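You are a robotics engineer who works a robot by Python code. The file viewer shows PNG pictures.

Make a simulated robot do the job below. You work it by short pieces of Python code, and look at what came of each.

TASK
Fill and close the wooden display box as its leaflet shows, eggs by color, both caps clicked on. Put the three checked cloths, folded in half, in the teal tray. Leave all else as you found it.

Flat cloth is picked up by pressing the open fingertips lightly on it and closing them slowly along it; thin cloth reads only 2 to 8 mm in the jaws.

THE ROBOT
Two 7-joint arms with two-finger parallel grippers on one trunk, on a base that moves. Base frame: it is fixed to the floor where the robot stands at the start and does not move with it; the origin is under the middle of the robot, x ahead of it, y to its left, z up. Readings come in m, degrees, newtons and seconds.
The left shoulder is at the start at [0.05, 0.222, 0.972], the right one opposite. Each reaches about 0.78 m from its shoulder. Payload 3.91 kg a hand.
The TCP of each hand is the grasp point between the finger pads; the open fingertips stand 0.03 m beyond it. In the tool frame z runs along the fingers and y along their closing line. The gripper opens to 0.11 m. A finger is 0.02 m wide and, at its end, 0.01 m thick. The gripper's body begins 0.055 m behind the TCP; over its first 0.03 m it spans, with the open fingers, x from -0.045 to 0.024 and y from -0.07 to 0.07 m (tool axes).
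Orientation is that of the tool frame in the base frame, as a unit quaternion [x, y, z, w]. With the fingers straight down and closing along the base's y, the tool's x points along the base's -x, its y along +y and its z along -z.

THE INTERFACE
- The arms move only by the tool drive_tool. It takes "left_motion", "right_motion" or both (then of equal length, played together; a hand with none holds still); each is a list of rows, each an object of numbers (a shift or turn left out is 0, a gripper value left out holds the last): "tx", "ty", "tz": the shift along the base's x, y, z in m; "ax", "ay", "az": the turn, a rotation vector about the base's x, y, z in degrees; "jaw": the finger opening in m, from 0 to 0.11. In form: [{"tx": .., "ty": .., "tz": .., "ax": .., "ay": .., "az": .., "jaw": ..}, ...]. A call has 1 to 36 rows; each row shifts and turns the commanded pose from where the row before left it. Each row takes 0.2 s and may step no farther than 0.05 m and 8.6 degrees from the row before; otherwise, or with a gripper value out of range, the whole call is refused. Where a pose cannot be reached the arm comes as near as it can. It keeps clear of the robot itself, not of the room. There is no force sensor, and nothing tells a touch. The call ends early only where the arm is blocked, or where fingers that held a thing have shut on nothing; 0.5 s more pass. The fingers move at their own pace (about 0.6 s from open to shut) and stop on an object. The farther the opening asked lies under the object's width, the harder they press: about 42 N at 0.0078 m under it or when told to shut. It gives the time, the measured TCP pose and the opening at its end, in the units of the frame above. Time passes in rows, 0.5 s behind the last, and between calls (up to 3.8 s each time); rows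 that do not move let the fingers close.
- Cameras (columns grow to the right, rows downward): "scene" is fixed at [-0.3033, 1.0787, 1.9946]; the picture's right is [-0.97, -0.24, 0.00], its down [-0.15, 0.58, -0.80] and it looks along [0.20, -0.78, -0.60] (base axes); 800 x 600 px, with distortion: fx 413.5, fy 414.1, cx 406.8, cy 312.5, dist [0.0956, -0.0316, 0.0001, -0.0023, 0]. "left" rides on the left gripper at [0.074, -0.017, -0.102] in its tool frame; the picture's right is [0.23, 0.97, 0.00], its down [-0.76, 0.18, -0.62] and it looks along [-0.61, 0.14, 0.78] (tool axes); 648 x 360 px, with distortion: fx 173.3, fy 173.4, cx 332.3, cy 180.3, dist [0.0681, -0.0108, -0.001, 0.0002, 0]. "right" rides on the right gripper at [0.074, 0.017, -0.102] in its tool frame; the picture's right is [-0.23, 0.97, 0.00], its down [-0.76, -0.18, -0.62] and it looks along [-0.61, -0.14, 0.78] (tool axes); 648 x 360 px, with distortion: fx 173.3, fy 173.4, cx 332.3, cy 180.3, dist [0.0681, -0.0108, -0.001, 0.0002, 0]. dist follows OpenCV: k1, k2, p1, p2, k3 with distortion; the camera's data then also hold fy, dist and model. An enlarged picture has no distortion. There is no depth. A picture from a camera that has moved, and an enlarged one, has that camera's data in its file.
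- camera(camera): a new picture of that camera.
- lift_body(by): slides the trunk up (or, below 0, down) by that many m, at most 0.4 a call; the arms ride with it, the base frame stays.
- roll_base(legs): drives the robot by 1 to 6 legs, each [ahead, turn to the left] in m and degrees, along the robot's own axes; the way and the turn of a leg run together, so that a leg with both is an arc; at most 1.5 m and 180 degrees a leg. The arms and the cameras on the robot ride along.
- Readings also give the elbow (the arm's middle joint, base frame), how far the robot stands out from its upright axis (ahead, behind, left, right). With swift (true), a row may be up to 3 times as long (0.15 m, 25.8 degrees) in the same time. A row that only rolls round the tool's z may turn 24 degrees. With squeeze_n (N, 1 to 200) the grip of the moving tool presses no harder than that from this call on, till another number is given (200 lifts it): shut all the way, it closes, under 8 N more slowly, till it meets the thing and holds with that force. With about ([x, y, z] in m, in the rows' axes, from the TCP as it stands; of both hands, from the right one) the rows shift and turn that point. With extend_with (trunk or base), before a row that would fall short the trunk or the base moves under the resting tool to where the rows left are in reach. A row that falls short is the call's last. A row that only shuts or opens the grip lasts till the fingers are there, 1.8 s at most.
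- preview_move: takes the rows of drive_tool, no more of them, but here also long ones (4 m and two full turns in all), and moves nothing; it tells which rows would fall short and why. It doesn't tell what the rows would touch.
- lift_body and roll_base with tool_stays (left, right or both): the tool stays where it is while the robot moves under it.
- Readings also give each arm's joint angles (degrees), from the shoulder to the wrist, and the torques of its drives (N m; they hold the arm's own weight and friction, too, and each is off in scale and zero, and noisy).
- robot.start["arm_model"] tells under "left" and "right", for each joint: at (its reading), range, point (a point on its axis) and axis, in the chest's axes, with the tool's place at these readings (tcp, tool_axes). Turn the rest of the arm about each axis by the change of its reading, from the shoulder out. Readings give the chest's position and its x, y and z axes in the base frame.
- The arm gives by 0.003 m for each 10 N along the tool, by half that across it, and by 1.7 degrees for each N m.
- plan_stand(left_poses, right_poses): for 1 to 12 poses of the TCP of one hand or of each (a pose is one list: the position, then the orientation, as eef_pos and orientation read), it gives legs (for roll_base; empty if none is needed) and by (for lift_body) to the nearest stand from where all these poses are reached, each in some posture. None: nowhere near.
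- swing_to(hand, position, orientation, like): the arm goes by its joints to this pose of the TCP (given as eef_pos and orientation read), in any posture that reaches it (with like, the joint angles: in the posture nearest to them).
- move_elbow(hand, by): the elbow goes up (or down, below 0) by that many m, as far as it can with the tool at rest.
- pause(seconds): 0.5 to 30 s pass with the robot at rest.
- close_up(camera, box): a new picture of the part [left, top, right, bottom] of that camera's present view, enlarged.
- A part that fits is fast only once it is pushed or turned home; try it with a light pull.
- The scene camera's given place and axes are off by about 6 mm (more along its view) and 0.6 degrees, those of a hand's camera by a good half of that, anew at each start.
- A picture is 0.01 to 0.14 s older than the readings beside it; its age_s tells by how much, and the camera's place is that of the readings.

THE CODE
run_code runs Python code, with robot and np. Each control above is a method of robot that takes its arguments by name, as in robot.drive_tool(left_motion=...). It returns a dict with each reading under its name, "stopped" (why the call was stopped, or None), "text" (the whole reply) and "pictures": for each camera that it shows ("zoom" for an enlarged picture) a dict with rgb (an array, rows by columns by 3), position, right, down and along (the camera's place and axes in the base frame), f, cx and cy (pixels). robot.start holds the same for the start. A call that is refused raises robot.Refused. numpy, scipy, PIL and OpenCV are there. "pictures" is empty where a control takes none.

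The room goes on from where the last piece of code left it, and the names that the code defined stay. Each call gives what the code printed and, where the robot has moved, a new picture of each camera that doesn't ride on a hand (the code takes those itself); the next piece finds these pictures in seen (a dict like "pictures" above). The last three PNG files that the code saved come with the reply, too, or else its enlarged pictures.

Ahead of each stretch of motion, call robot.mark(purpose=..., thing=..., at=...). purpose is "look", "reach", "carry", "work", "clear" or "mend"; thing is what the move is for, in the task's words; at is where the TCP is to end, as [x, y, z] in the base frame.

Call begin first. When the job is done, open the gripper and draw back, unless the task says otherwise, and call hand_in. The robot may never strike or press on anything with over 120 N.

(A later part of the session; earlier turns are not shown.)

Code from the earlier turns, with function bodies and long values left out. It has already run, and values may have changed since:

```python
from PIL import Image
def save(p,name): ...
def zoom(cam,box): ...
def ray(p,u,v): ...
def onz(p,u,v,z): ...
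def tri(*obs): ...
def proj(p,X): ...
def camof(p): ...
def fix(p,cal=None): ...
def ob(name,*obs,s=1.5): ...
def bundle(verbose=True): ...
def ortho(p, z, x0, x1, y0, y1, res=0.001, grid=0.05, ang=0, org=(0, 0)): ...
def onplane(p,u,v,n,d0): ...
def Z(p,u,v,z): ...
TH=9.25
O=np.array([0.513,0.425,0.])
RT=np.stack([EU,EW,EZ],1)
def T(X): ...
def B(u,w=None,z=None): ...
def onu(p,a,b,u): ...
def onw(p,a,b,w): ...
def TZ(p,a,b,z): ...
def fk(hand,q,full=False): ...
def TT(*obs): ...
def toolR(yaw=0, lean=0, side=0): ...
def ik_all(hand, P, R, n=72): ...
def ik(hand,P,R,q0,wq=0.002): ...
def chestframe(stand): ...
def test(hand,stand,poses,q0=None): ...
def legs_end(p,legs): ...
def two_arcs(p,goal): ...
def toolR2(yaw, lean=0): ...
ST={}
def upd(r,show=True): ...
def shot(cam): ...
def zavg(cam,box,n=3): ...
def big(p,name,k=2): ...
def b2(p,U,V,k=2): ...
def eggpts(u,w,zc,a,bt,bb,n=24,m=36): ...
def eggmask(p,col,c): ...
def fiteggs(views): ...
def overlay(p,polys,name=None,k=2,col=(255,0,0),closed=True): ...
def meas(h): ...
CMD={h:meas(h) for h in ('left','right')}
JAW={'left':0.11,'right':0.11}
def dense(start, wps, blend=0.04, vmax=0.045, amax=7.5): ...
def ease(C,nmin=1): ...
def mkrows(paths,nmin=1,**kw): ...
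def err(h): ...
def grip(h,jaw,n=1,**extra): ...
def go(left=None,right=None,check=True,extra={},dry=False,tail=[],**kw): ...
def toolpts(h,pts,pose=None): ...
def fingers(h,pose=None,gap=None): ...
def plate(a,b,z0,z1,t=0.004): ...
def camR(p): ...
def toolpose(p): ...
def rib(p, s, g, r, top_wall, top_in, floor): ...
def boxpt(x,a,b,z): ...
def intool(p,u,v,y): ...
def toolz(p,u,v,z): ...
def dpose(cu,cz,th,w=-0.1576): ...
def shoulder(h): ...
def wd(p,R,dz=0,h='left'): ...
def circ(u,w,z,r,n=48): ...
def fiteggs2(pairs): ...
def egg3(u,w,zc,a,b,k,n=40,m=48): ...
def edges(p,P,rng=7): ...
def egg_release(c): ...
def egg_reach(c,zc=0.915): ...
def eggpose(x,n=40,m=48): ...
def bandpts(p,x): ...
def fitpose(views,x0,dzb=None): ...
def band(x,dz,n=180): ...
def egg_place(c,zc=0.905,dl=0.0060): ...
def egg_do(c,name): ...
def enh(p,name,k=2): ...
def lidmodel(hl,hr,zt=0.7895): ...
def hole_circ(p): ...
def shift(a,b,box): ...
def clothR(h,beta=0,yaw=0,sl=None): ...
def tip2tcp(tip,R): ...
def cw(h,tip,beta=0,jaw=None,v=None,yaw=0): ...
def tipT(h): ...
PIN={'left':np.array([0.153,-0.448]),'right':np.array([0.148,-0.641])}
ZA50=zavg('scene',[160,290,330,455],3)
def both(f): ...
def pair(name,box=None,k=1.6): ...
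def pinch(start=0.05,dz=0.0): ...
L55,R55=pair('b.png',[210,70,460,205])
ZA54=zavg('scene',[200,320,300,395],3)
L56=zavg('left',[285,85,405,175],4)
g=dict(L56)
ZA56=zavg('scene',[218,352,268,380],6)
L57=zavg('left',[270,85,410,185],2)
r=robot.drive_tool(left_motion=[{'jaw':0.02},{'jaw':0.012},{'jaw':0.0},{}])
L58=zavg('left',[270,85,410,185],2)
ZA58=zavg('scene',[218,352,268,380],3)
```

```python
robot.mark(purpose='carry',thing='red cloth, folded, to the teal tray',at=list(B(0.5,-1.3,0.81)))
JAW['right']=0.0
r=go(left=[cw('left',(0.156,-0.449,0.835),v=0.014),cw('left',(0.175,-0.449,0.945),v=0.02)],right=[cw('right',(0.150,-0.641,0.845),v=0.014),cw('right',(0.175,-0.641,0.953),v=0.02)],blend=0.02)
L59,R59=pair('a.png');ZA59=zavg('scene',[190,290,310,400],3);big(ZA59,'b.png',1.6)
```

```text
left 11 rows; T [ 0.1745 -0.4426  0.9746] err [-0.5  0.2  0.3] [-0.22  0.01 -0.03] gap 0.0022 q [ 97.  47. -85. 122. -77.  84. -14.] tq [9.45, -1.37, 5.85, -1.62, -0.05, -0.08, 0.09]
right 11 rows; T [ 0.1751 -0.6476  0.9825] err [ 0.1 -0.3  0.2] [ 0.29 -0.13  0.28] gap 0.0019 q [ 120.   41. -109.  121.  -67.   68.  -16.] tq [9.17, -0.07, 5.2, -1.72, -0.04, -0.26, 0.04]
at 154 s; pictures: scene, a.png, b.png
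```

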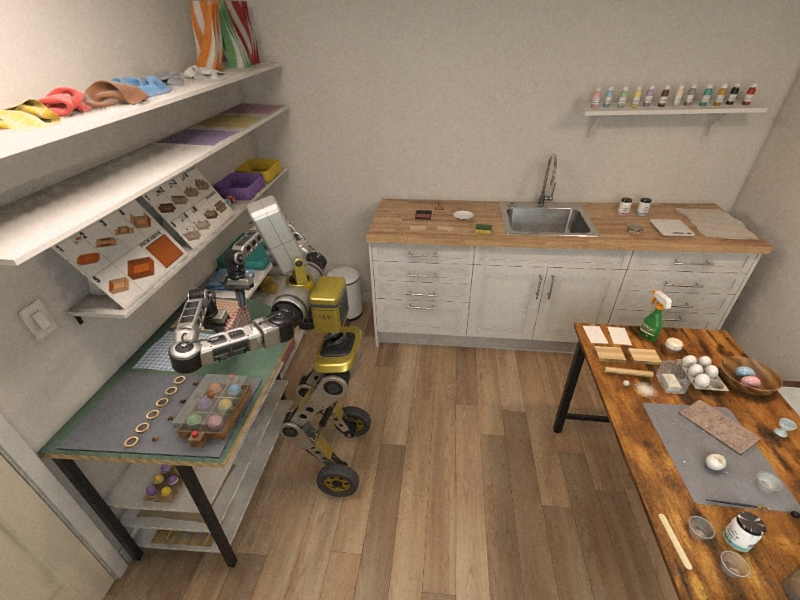

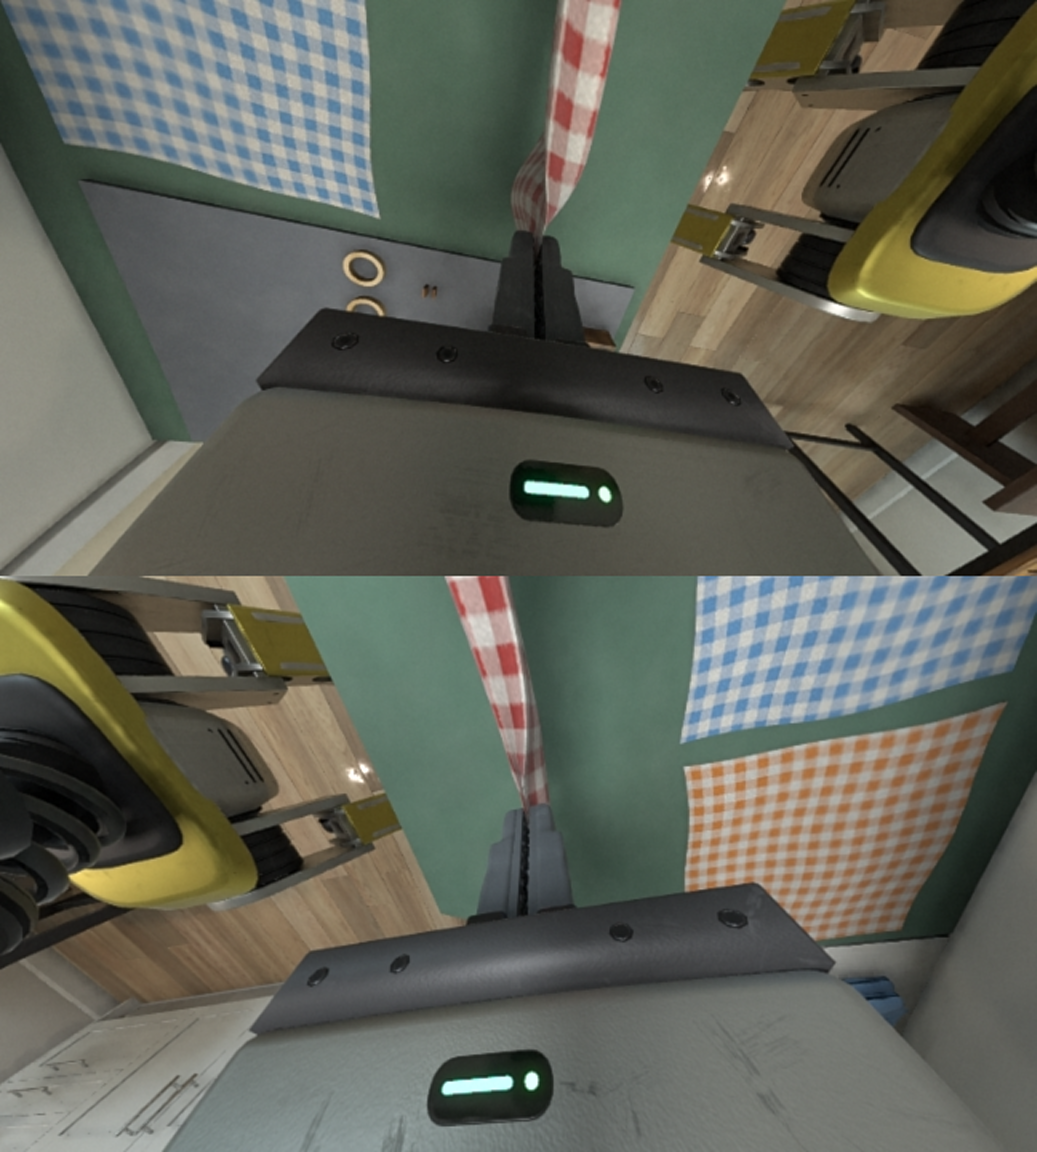

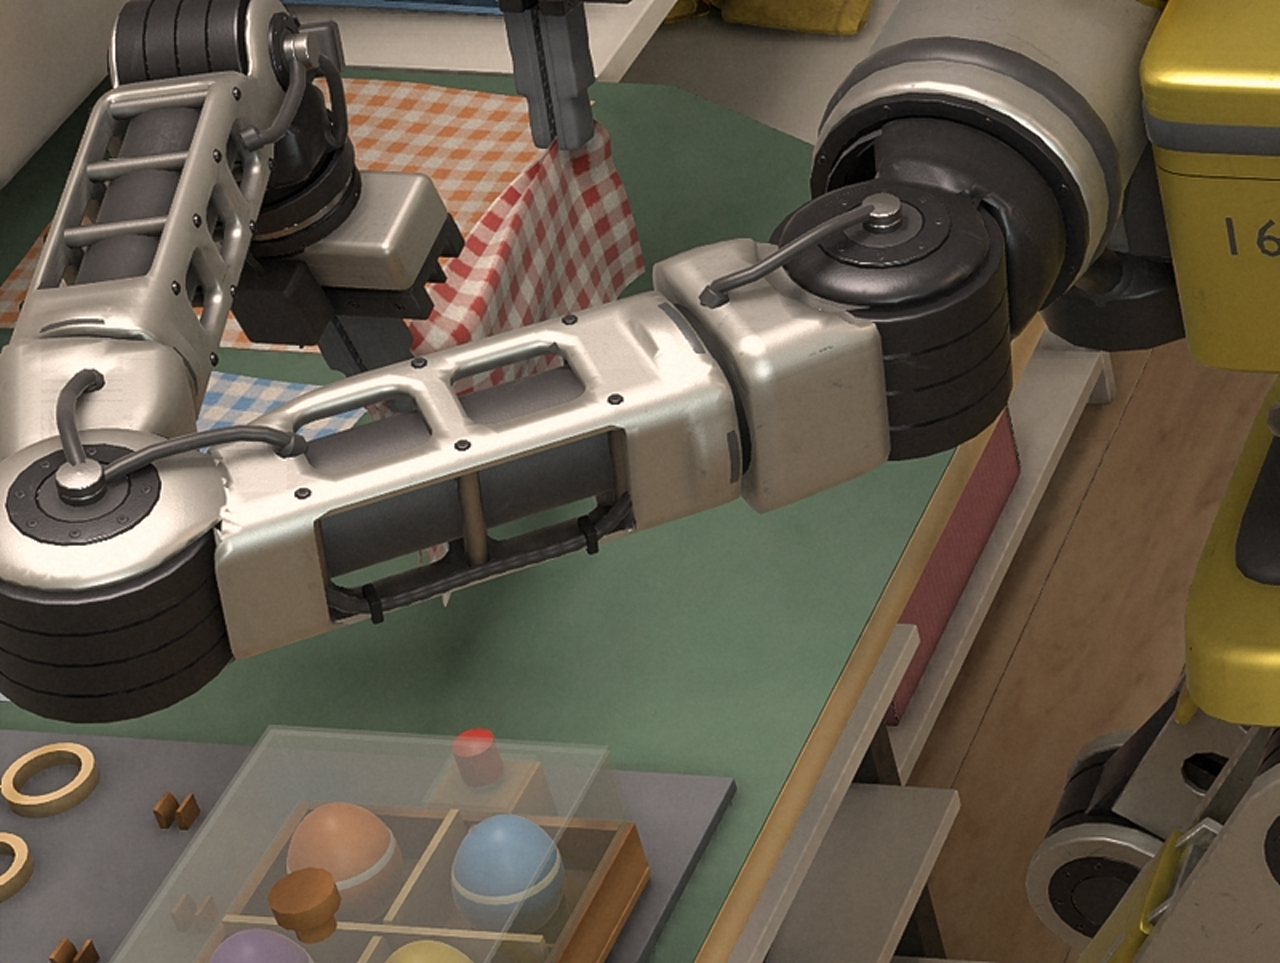

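```python
k=1.6
for nm,uv in [('knee',(890,825)),('knee front',(833,820)),('hip',(1148,567)),('hip front',(1068,560)),('pelvis front-left',(1035,470))]:
    print(nm,[(onw(*b2(ZA50,*uv,k),w)-[-0.1778,-0.5583,0]).round(3) for w in (-0.5583+0.16,-0.5583+0.22)])
print('right leg',onw(*b2(ZA50,845,600,k),-0.91),onw(*b2(ZA50,862,640,k),-0.91),onw(*b2(ZA50,825,510,k),-0.91))
def rect(x0,x1,y0,y1,n=8):
    t=np.linspace(0,1,n);return np.vstack([np.c_[x0+(x1-x0)*t,np.full(n,y0)],np.c_[x0+(x1-x0)*t,np.full(n,y1)],np.c_[np.full(n,x0),y0+(y1-y0)*t],np.c_[np.full(n,x1),y0+(y1-y0)*t]])
MID=np.vstack([rect(-0.23,0.0,-0.245,0.245,10),rect(-0.29,0.02,-0.17,0.17,10)]);LOW=rect(-0.22,0.15,-0.25,0.25,12)
ARM=np.array([[0.33,0.1],[0.45,0.15],[0.45,-0.15],[0.45,0],[0.36,0.42],[0.36,-0.42],[0.25,0.5],[0.25,-0.5]])
def pdist(P,poly):
    poly=np.array(poly,float);A=poly;Bq=np.roll(poly,-1,0);E=Bq-A
    t=np.clip(((P[:,None]-A)*E).sum(-1)/(E*E).sum(-1),0,1);d=np.linalg.norm(P[:,None]-A-t[...,None]*E,axis=-1).min(1)
    cr=E[:,0]*(P[:,None,1]-A[:,1])-E[:,1]*(P[:,None,0]-A[:,0]);ins=(cr>0).all(1)|(cr<0).all(1)
    return np.where(ins,-d,d).min()
TOP=[(0,0),(0,-0.798),(0.278,-0.938),(0.63,-0.938),(0.63,0)];UND=[(0.15,0),(0.15,-0.935),(0.63,-0.935),(0.63,0)]
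SIDE=[(0.33,-0.94),(0.33,-1.62),(0.63,-1.62),(0.63,-0.94)];CAB=[(-0.21,-1.465),(-2,-1.465),(-2,-2.1),(-0.21,-2.1)];SHF=[(0.405,-0.33),(0.405,-2.1),(0.63,-2.1),(0.63,-0.33)]
def clear(p):
    c,s=np.cos(np.radians(p[2])),np.sin(np.radians(p[2]));Rm=np.array([[c,s],[-s,c]])
    M=MID@Rm+p[:2];L=LOW@Rm+p[:2];A=ARM@Rm+p[:2]
    return np.array([pdist(M,TOP),pdist(L,UND),pdist(L,SIDE),min(pdist(M,CAB),pdist(L,CAB)),pdist(A,SHF)])
def sweep(p,legs,n=10):
    out=[];p=np.array(p,float)
    for a,t in legs:
        for f in np.linspace(0,1,n+1)[1:]: out.append(legs_end(p,[(a*f,t*f)]))
        p=out[-1]
    return np.array(out)
def basepose():
    C=T(ST['chest position']);ax=np.array(ST['chest axes'][0]);return np.array([C[0],C[1],np.degrees(np.arctan2(ax[1],ax[0]))-TH])
from scipy.optimize import minimize
def plan_base(p,goal,inits,margin=0.06):
    best=None;mg=np.minimum(margin,np.minimum(clear(np.array(p)),clear(np.array(goal)))-0.002)
    for x0 in inits:
        x0=np.array(x0,float).ravel()*np.tile([1,0.01],len(x0))
        L=lambda x:[(a,t*100) for a,t in x.reshape(-1,2)]
        cost=lambda x:sum(np.sqrt(a*a+(np.radians(t)*0.3)**2+1e-6) for a,t in L(x))
        cons=[{'type':'eq','fun':lambda x:(legs_end(p,L(x))-goal)*[1,1,0.01]},{'type':'ineq','fun':lambda x:(np.array([clear(q) for q in sweep(p,L(x),6)])-mg).ravel()}]
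        s=minimize(cost,x0,constraints=cons,method='SLSQP',options={'maxiter':80})
        ok=np.abs(cons[0]['fun'](s.x)).max()<1e-3 and cons[1]['fun'](s.x).min()>-2e-3
        lg=[[round(float(a),4),round(float(t),2)] for a,t in L(s.x)]
        print(ok,round(s.fun,3),lg,np.min([clear(q) for q in sweep(p,lg)],0).round(3))
        if ok and (best is None or s.fun<best[0]): best=(s.fun,lg)
    return best[1] if best else None
TRAY=np.array([-0.08,-1.13,-14.]);print(basepose(),clear(basepose()),clear(TRAY))
legs=plan_base(basepose(),TRAY,[[(-0.3,-70),(0.7,56)],[(-0.25,-60),(0.4,-10),(0.35,56)],[(-0.3,30),(-0.1,-80),(0.5,36)]])
```

```text
knee [array([0.152, 0.16 , 0.43 ]), array([0.117, 0.22 , 0.51 ])]
knee front [array([0.198, 0.16 , 0.431]), array([0.161, 0.22 , 0.511])]
hip [array([-0.091,  0.16 ,  0.741]), array([-0.113,  0.22 ,  0.805])]
hip front [array([-0.034,  0.16 ,  0.743]), array([-0.058,  0.22 ,  0.807])]
pelvis front-left [array([-0.022,  0.16 ,  0.829]), array([-0.047,  0.22 ,  0.889])]
right leg [ 0.2478 -0.91    0.1161] [ 0.2407 -0.91    0.0562] [ 0.2437 -0.91    0.2468]
[-0.1776 -0.5583  0.6192] [0.1557 0.1749 0.3791 0.6543 0.131 ] [0.0935 0.024  0.2046 0.1067 0.0121]
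False 1.233 [[-0.3, -70.0], [0.7, 56.0]] [-0.153 -0.148  0.103  0.423 -0.099]
True 1.456 [[-0.28, -61.47], [0.4115, -31.28], [0.4201, 78.13]] [0.06  0.024 0.205 0.095 0.012]
False 1.517 [[-0.0819, -49.48], [0.7794, -42.76], [-0.1544, 77.62]] [-0.158 -0.072  0.043  0.048 -0.112]
at 154 s; pictures: none, as the robot has not moved
```

```python
print(legs, basepose())
print(tipT('left'), tipT('right'))
print({k:v for k,v in ST.items() if k not in ('pictures','text')})
```

```text
[[-0.28, -61.47], [0.4115, -31.28], [0.4201, 78.13]] [-0.1776 -0.5583  0.6192]
[ 0.1745 -0.449   0.9453] [ 0.1751 -0.6412  0.9532]
{'stopped': None, 'clock': 153.7, 'left_eef_pos': [0.7564, 0.0162, 0.9746], 'left_orientation': [0.757, -0.644, 0.081, 0.069], 'left_finger_gap': 0.0022, 'left_joint angles': [97.0, 46.7, -84.7, 122.2, -77.3, 84.3, -14.4], 'left_joint torques': [9.45, -1.37, 5.85, -1.62, -0.05, -0.08, 0.09], 'left_elbow': [0.617, 0.31, 1.126], 'right_eef_pos': [0.7899, -0.186, 0.9825], 'right_orientation': [0.642, 0.759, 0.07, -0.081], 'right_finger_gap': 0.0019, 'right_joint angles': [120.3, 41.0, -109.1, 121.3, -66.6, 68.2, -15.8], 'right_joint torques': [9.17, -0.07, 5.2, -1.72, -0.04, -0.26, 0.04], 'right_elbow': [0.751, -0.508, 1.211], 'trunk travel left (down, up)': [-0.339, 0.143], 'robot x, y, heading': [0.4242, -0.1547, 9.6], 'stands out': [0.41, 0.29, 0.49, 0.47], 'chest position': [0.4275, -0.1546, 1.0973], 'chest axes': [[0.9852, 0.1714, 0.0], [-0.1714, 0.9852, 0.0], [0.0, 0.0, 1.0]], "left joints allow a turn about the tool's z of": [160.0, -190.0], "right joints allow a turn about the tool's z of": [210.0, -160.0], 'stopped in row 4 (left hand)': 'the held thing left the tool; the commanded pose is now the measured one'}
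at 154 s; pictures: none, as the robot has not moved
```

```python
p=shot('scene');big(p,'s.png',2)
z=zavg('scene',[180,215,320,320],2);Image.fromarray(z['rgb']).save('z.png')
pair('h.png')
print(MID,LOW,ARM,TOP,UND,SIDE,CAB,SHF)
```

```text
[[-0.23   -0.245 ]
 [-0.2044 -0.245 ]
 [-0.1789 -0.245 ]
 [-0.1533 -0.245 ]
 [-0.1278 -0.245 ]
 [-0.1022 -0.245 ]
 [-0.0767 -0.245 ]
 [-0.0511 -0.245 ]
 [-0.0256 -0.245 ]
 [ 0.     -0.245 ]
 [-0.23    0.245 ]
 [-0.2044  0.245 ]
 [-0.1789  0.245 ]
 [-0.1533  0.245 ]
 [-0.1278  0.245 ]
 [-0.1022  0.245 ]
 [-0.0767  0.245 ]
 [-0.0511  0.245 ]
 [-0.0256  0.245 ]
 [ 0.      0.245 ]
 [-0.23   -0.245 ]
 [-0.23   -0.1906]
 [-0.23   -0.1361]
 [-0.23   -0.0817]
 [-0.23   -0.0272]
 [-0.23    0.0272]
 [-0.23    0.0817]
 [-0.23    0.1361]
 [-0.23    0.1906]
 [-0.23    0.245 ]
 [ 0.     -0.245 ]
 [ 0.     -0.1906]
 [ 0.     -0.1361]
 [ 0.     -0.0817]
 [ 0.     -0.0272]
 [ 0.      0.0272]
 [ 0.      0.0817]
 [ 0.      0.1361]
 [ 0.      0.1906]
 [ 0.      0.245 ]
 [-0.29   -0.17  ]
 [-0.2556 -0.17  ]
 [-0.2211 -0.17  ]
 [-0.1867 -0.17  ]
 [-0.1522 -0.17  ]
 [-0.1178 -0.17  ]
 [-0.0833 -0.17  ]
 [-0.0489 -0.17  ]
 [-0.0144 -0.17  ]
 [ 0.02   -0.17  ]
 [-0.29    0.17  ]
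 [-0.2556  0.17  ]
 [-0.2211  0.17  ]
 [-0.1867  0.17  ]
 [-0.1522  0.17  ]
 [-0.1178  0.17  ]
 [-0.0833  0.17  ]
 [-0.0489  0.17  ]
 [-0.0144  0.17  ]
 [ 0.02    0.17  ]
 [-0.29   -0.17  ]
 [-0.29   -0.1322]
 [-0.29   -0.0944]
 [-0.29   -0.0567]
 [-0.29   -0.0189]
 [-0.29    0.0189]
 [-0.29    0.0567]
 [-0.29    0.0944]
 [-0.29    0.1322]
 [-0.29    0.17  ]
 [ 0.02   -0.17  ]
 [ 0.02   -0.1322]
 [ 0.02   -0.0944]
 [ 0.02   -0.0567]
 [ 0.02   -0.0189]
 [ 0.02    0.0189]
 [ 0.02    0.0567]
 [ 0.02    0.0944]
 [ 0.02    0.1322]
 [ 0.02    0.17  ]] [[-0.22   -0.25  ]
 [-0.1864 -0.25  ]
 [-0.1527 -0.25  ]
 [-0.1191 -0.25  ]
 [-0.0855 -0.25  ]
 [-0.0518 -0.25  ]
 [-0.0182 -0.25  ]
 [ 0.0155 -0.25  ]
 [ 0.0491 -0.25  ]
 [ 0.0827 -0.25  ]
 [ 0.1164 -0.25  ]
 [ 0.15   -0.25  ]
 [-0.22    0.25  ]
 [-0.1864  0.25  ]
 [-0.1527  0.25  ]
 [-0.1191  0.25  ]
 [-0.0855  0.25  ]
 [-0.0518  0.25  ]
 [-0.0182  0.25  ]
 [ 0.0155  0.25  ]
 [ 0.0491  0.25  ]
 [ 0.0827  0.25  ]
 [ 0.1164  0.25  ]
 [ 0.15    0.25  ]
 [-0.22   -0.25  ]
 [-0.22   -0.2045]
 [-0.22   -0.1591]
 [-0.22   -0.1136]
 [-0.22   -0.0682]
 [-0.22   -0.0227]
 [-0.22    0.0227]
 [-0.22    0.0682]
 [-0.22    0.1136]
 [-0.22    0.1591]
 [-0.22    0.2045]
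 [-0.22    0.25  ]
 [ 0.15   -0.25  ]
 [ 0.15   -0.2045]
 [ 0.15   -0.1591]
 [ 0.15   -0.1136]
 [ 0.15   -0.0682]
 [ 0.15   -0.0227]
 [ 0.15    0.0227]
 [ 0.15    0.0682]
 [ 0.15    0.1136]
 [ 0.15    0.1591]
 [ 0.15    0.2045]
 [ 0.15    0.25  ]] [[ 0.33  0.1 ]
 [ 0.45  0.15]
 [ 0.45 -0.15]
 [ 0.45  0.  ]
 [ 0.36  0.42]
 [ 0.36 -0.42]
 [ 0.25  0.5 ]
 [ 0.25 -0.5 ]] [(0, 0), (0, -0.798), (0.278, -0.938), (0.63, -0.938), (0.63, 0)] [(0.15, 0), (0.15, -0.935), (0.63, -0.935), (0.63, 0)] [(0.33, -0.94), (0.33, -1.62), (0.63, -1.62), (0.63, -0.94)] [(-0.21, -1.465), (-2, -1.465), (-2, -2.1), (-0.21, -2.1)] [(0.405, -0.33), (0.405, -2.1), (0.63, -2.1), (0.63, -0.33)]
at 154 s; pictures: s.png, z.png, h.png
```

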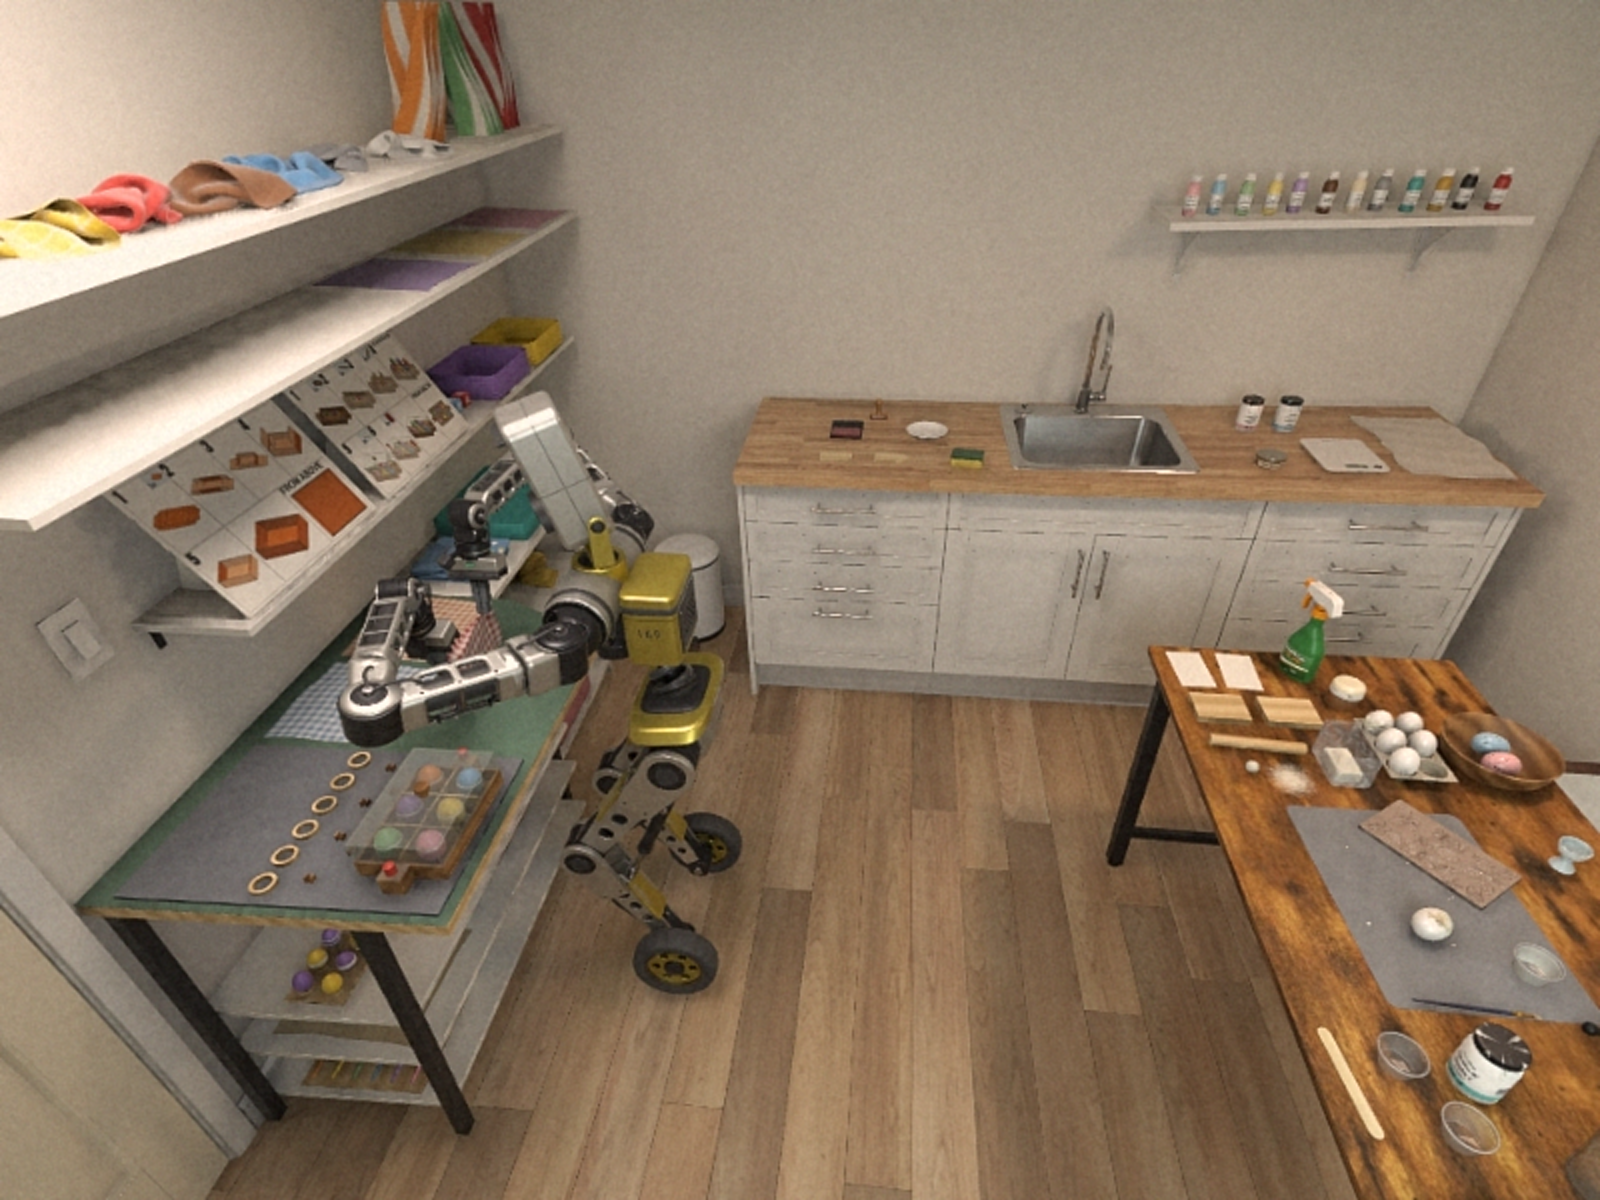

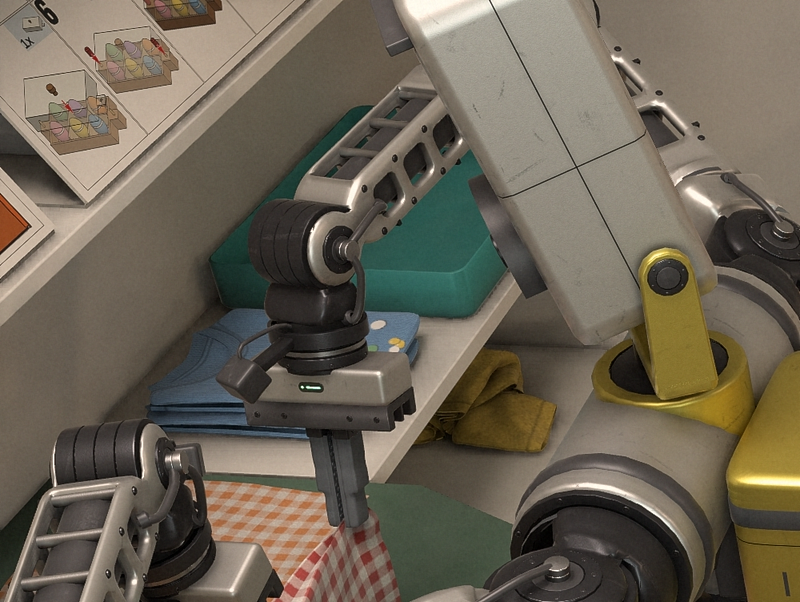

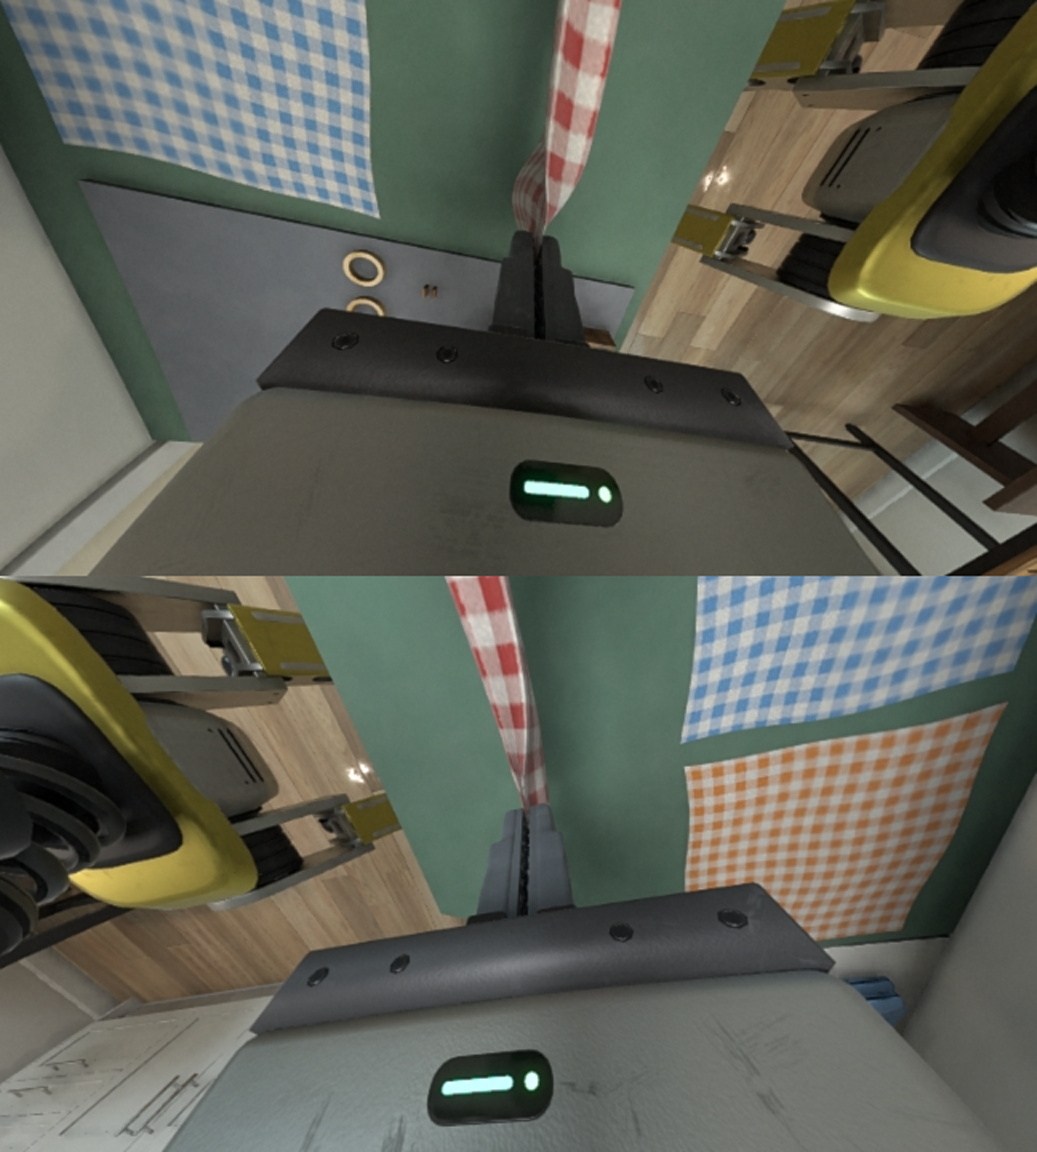

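```python
def sync():
    for h in ('left','right'): CMD[h]=meas(h)
def lastleg(goal,init):
    p=basepose();goal=np.array(goal,float)
    f=lambda x:np.sum(((legs_end(p,[(x[0],x[1]*100)])-goal)*[1,1,0.004])**2)
    s=minimize(f,[init[0],init[1]/100],method='Nelder-Mead',options={'xatol':1e-5,'fatol':1e-10})
    lg=[[round(float(s.x[0]),4),round(float(s.x[1]*100),2)]]
    cl=np.min([clear(q) for q in sweep(p,lg)],0)
    print('from',p,'leg',lg,'end',legs_end(p,lg),'clear',cl.round(3));return lg,cl
robot.mark(purpose='carry',thing='red checked cloth to the teal tray',at=[float(x) for x in B(0.26,-1.22,0.98)])
r=upd(robot.roll_base(legs=legs[:2]));sync()
print('expected',legs_end([-0.1776,-0.5583,0.6192],legs[:2]))
lg,cl=lastleg(TRAY,legs[2])
if r['stopped'] is None and cl[0]>0.035 and cl[1]>0.005 and cl[3]>0.05:
    r=upd(robot.roll_base(legs=lg));sync()
print(basepose(),tipT('left'),tipT('right'),r['text'][:300])
p=shot('scene');big(p,'s.png',2);pair('h.png')
```

```text
stopped: None
left T [-0.218  -1.1732  0.9747] gap 0.0022 q [ 97.  47. -85. 122. -77.  84. -14.] elbow [ 0.1  -1.1   1.13]
right T [-0.4223 -1.1629  0.9827] gap 0.0019 q [ 120.   41. -109.  122.  -67.   68.  -15.] elbow [-0.73 -1.06  1.21]
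chest [-0.316  -0.8154  1.0973] xyh [0.3312, -0.4289, -83.2]
expected [ -0.3134  -0.8196 -92.1308]
from [ -0.316   -0.8154 -92.2081] leg [[0.4255, 78.19]] end [ -0.0799  -1.1299 -14.0181] clear [0.074 0.024 0.205 0.095 0.012]
stopped: None
left T [ 0.2876 -1.1164  0.9749] gap 0.0022 q [ 97.  47. -85. 122. -77.  84. -14.] elbow [ 0.29 -0.79  1.13]
right T [ 0.2322 -1.314   0.9825] gap 0.0019 q [ 120.   41. -109.  122.  -67.   68.  -16.] elbow [ 0.06 -1.59  1.21]
chest [-0.0827 -1.1327  1.0973] xyh [0.6148, -0.7037, -5.9]
[ -0.0827  -1.1327 -15.0581] [ 0.2859 -1.1225  0.9456] [ 0.2339 -1.308   0.9532] clock: 163.5
left_eef_pos: [0.9763, -0.6307, 0.9749]
left_orientation: [-0.662, 0.742, -0.071, -0.079]
left_finger_gap: 0.0022
left_joint angles: [97.0, 46.7, -84.6, 122.2, -77.3, 84.4, -14.4]
left_joint torques: [9.2, -1.36, 5.32, -1.42, -0.13, -0.06, 0.13]
left_elbow: [0.922, -0.31, 1.126]
right_e
at 164 s; pictures: scene, s.png, h.png
```

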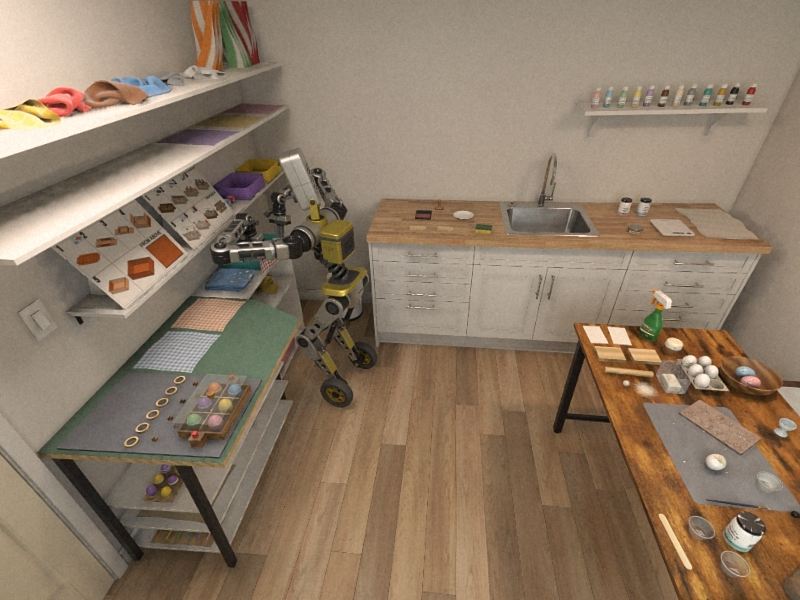

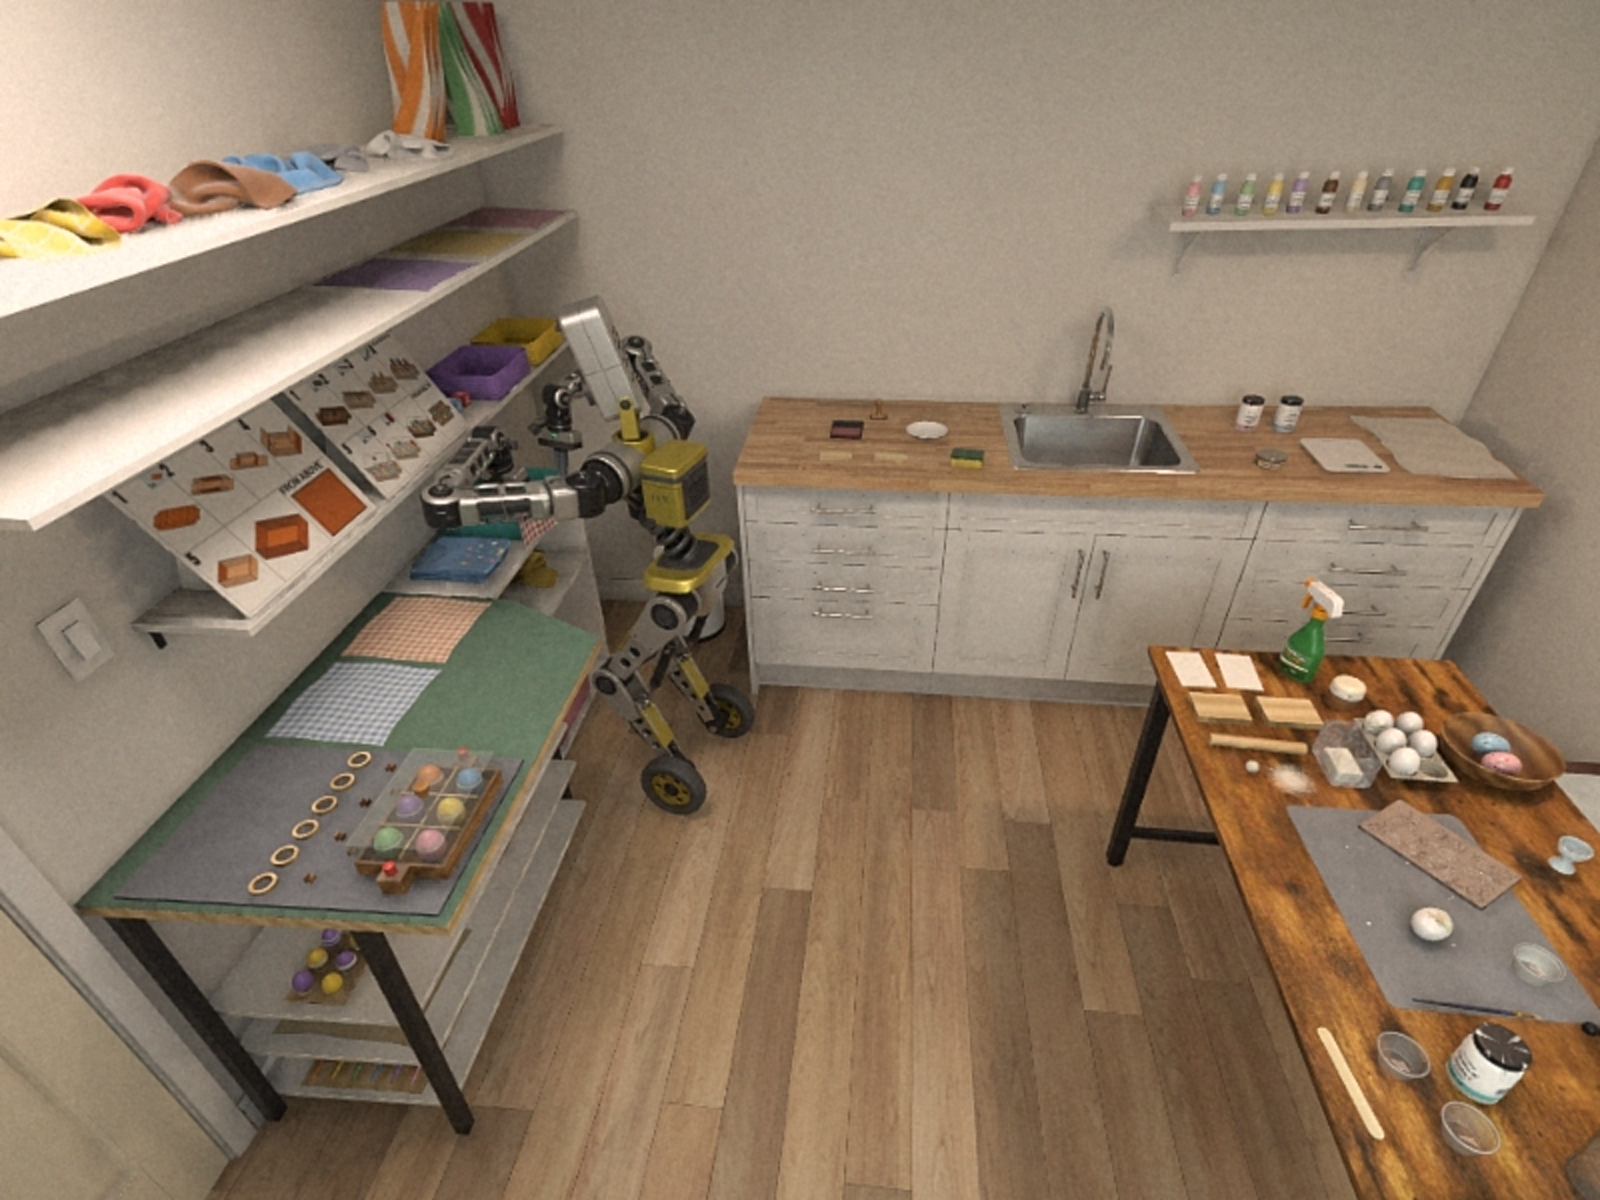

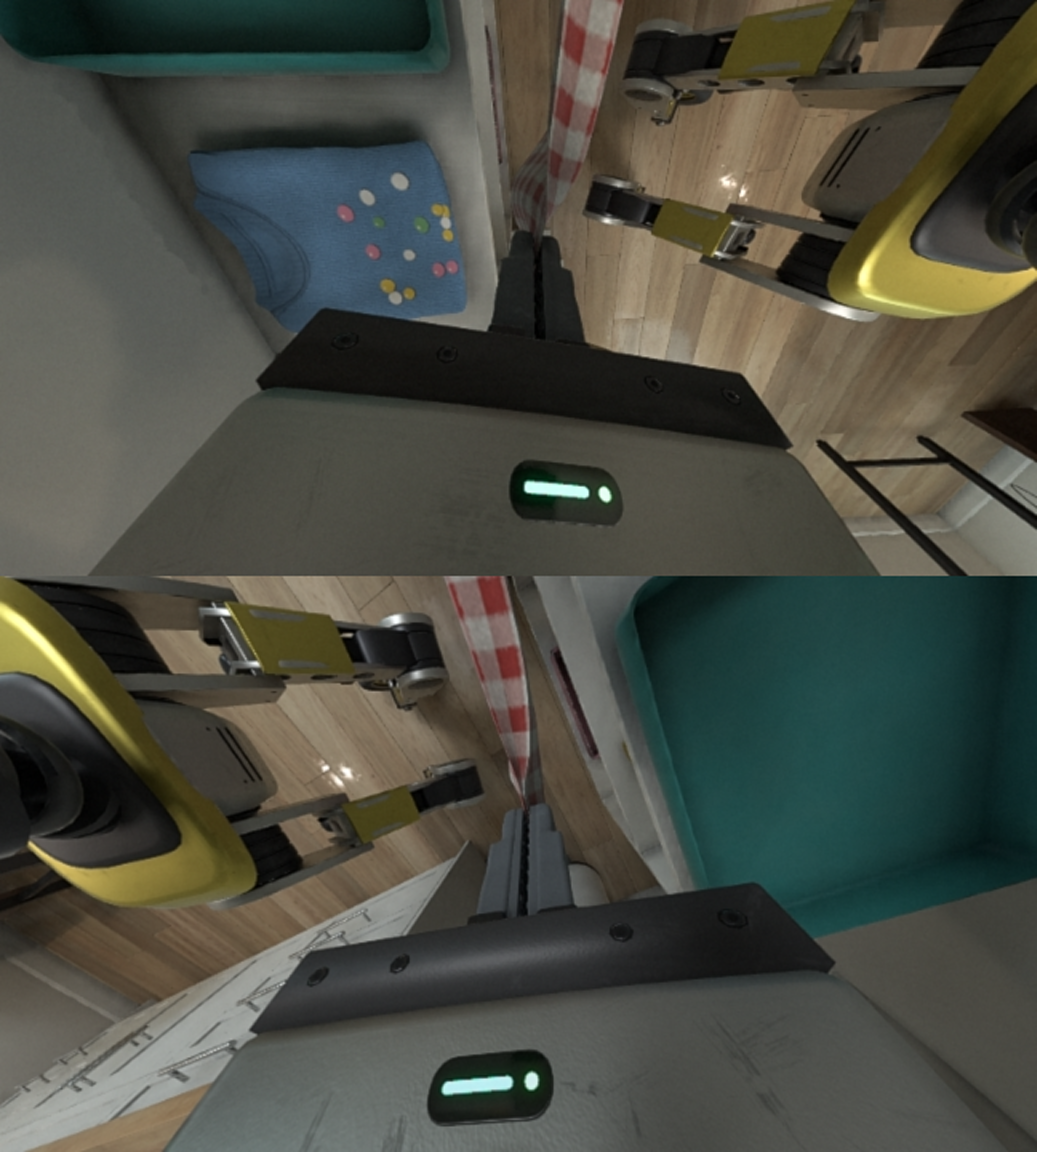

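```python
a,b=shot('left'),shot('right')
ims=[]
for z in (0.825,0.779):
    row=[]
    for p in (a,b):
        im=ortho(p,z,0.25,0.68,-1.68,-1.15,res=0.001,grid=0.05,ang=TH,org=O[:2])
        row.append(np.array(im))
    ims.append(np.hstack(row))
im=np.vstack(ims).astype(float);im=255*(im/255)**0.65
Image.fromarray(im.astype(np.uint8)).save('o.png')
big(a,'a.png',2);big(b,'b.png',2)
```

```text
at 164 s; pictures: o.png, a.png, b.png
```

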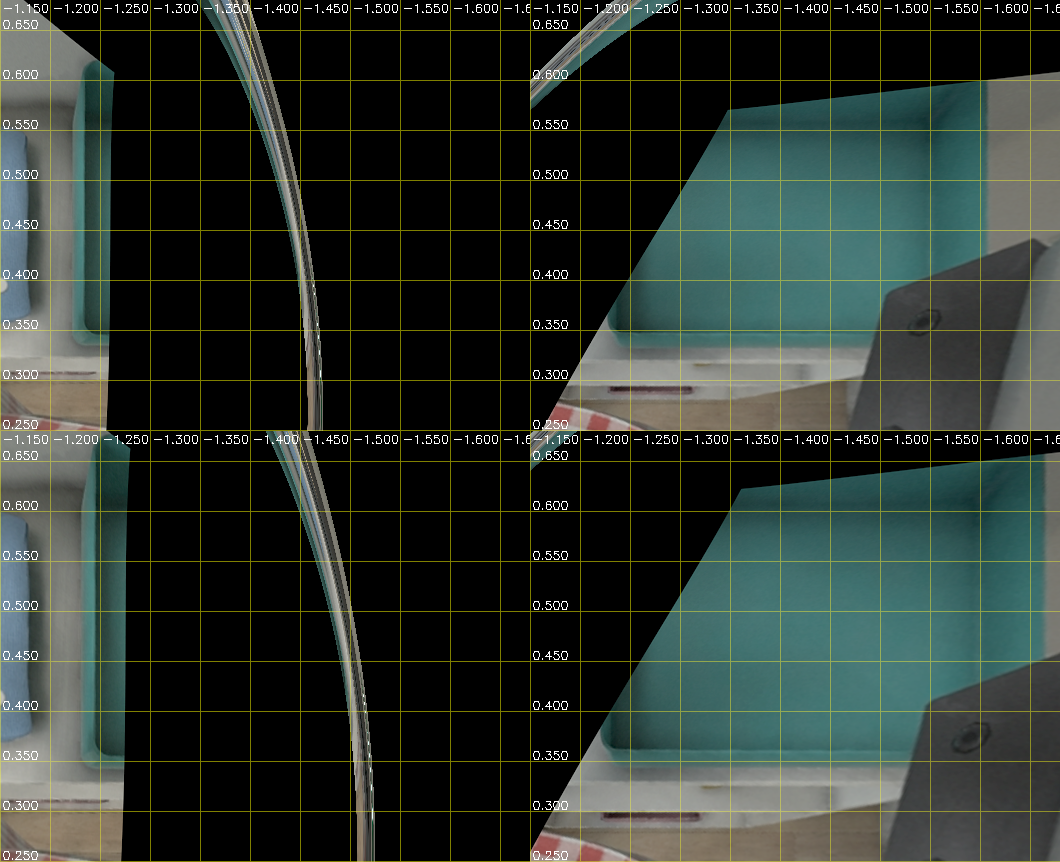

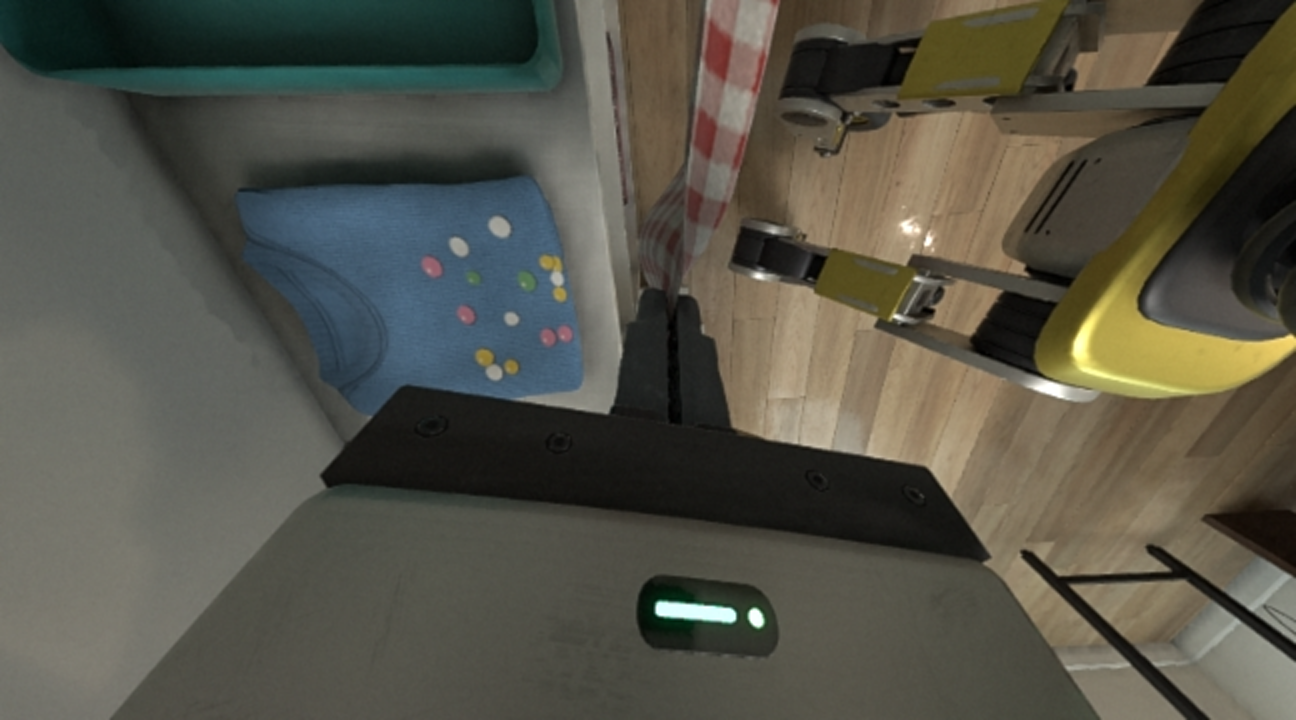

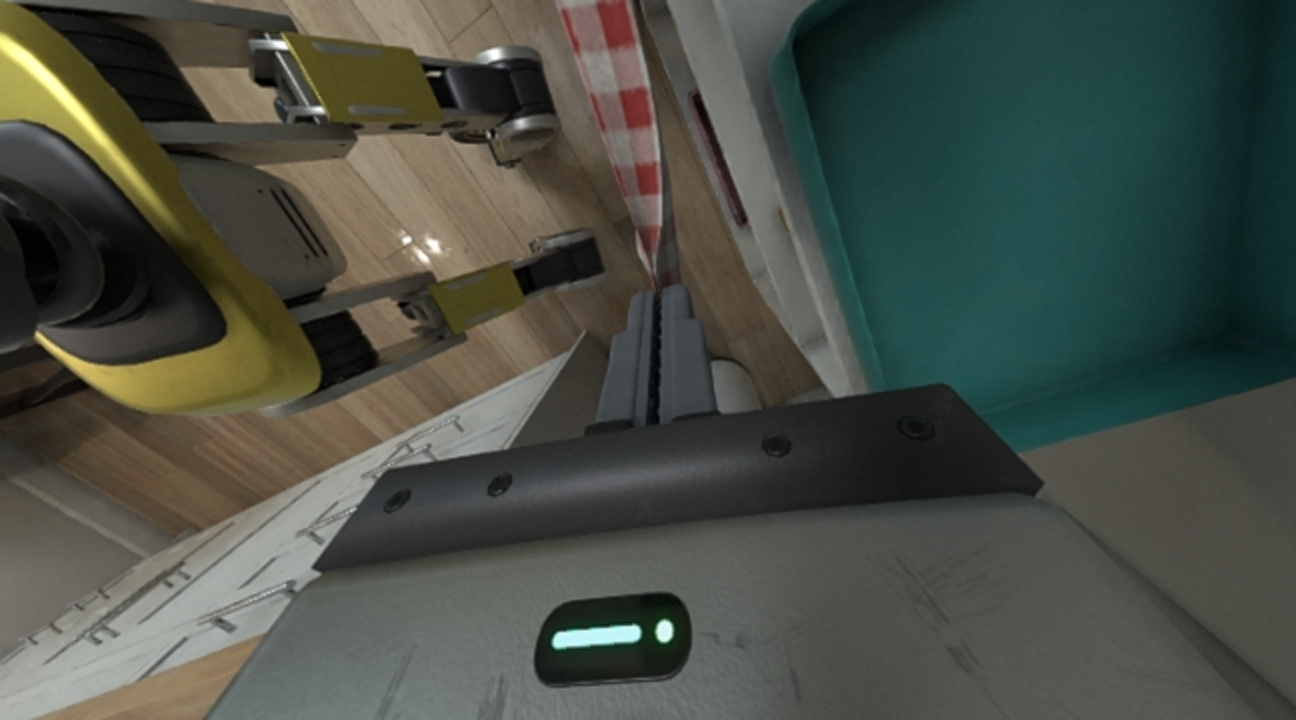

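```python
WC=-1.42;SEP=0.192
def pw(c,beta,jaw=None,v=None,off=(0,0,0),yaw=0,sep=None):
    sep=SEP if sep is None else sep
    e=np.array([-np.sin(np.radians(yaw)),np.cos(np.radians(yaw)),0]);o={}
    for h,s in (('left',1),('right',-1)):
        o[h]=cw(h,np.array(c,float)+s*e*sep/2+s*np.array(off)/2,beta,jaw,v,yaw)
    return o
def path(*ws): return dict(left=[w['left'] for w in ws],right=[w['right'] for w in ws])
def wrists(P):
    for h in P:
        print(h,[(np.round(np.array(w[0])-0.19*(w[1][:,2]@RT),3).tolist(),wd(w[0],w[1],0,h)) for w in P[h]])
print(shoulder('left'),shoulder('right'))
dn=(0.003,0,-0.008)
IN=[pw((0.33,-1.39,0.952),38,off=dn,v=0.04),pw((0.43,WC,0.945),53,off=dn,v=0.035),pw((0.55,WC,0.905),55,off=dn,v=0.03)]
LAY=[pw((0.555,WC,0.885),55,off=dn,v=0.015),pw((0.52,WC,0.85),48,off=dn,v=0.015),pw((0.475,WC,0.79),32,off=(0.012,0,0),v=0.015)]
P=path(*IN,*LAY);wrists(P)
go(**P,dry=True)
go(**path(*IN),dry=True)
```

```text
[ 0.0234 -0.9312  1.0974] [-0.0921 -1.3603  1.0973]
left [([0.199, -1.248, 1.118], 0.363), ([0.26, -1.278, 1.071], 0.421), ([0.375, -1.278, 1.024], 0.5), ([0.38, -1.278, 1.004], 0.506), ([0.362, -1.278, 0.99], 0.496), ([0.367, -1.278, 0.972], 0.504)]
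right [([0.196, -1.532, 1.126], 0.336), ([0.257, -1.562, 1.079], 0.403), ([0.372, -1.562, 1.032], 0.51), ([0.377, -1.562, 1.012], 0.518), ([0.359, -1.562, 0.998], 0.504), ([0.355, -1.562, 0.972], 0.506)]
PREVIEW 24 every row is in reach
PREVIEW 14 every row is in reach
at 164 s; pictures: scene
```

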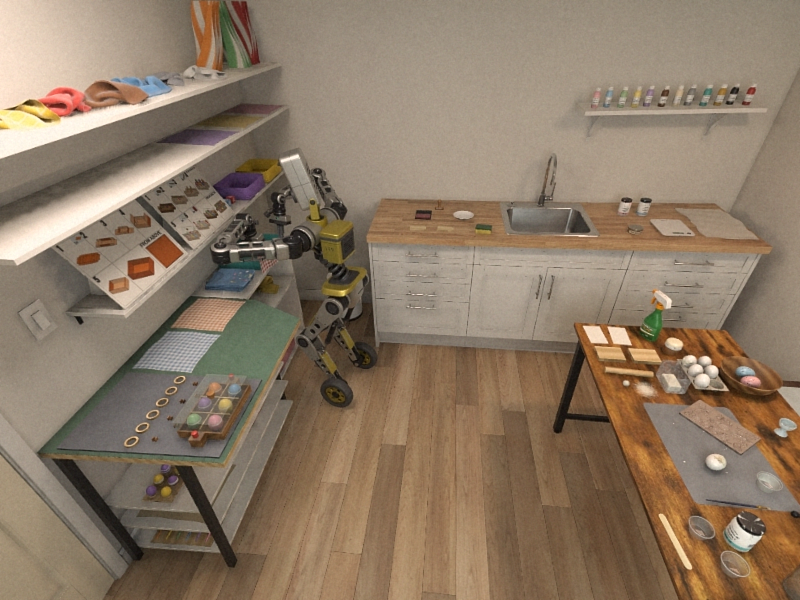

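```python
robot.mark(purpose='carry',thing='red checked cloth into the teal tray',at=[float(x) for x in B(0.47,WC,0.815)])
r=go(**path(*IN))
print(T(ST['left_elbow']),T(ST['right_elbow']),tipT('left'),tipT('right'))
a,b=pair('h.png')
z=zavg('scene',[180,190,320,295],2);Image.fromarray(z['rgb']).save('z.png')
```

```text
left 14 rows; T [ 0.529  -1.3175  0.9176] err [ 1.5  0.3 -0.2] [ 0.22 -0.05 -0.02] gap 0.0022 q [  93.    3. -110.   71. -140.   61.   10.] tq [13.53, -0.65, 5.36, -1.31, -0.85, 0.21, 0.15]
right 14 rows; T [ 0.5254 -1.5221  0.9252] err [ 0.9  0.1 -0.6] [-0.16  0.23  0.15] gap 0.0019 q [  90.   40. -104.   67.  -75.   22.  -92.] tq [14.83, 1.1, 5.72, -0.35, -0.06, -0.86, 0.04]
[ 0.3117 -1.0102  1.1089] [ 0.094  -1.5938  1.095 ] [ 0.5531 -1.3236  0.9008] [ 0.5493 -1.5159  0.9083]
at 168 s; pictures: scene, h.png, z.png
```

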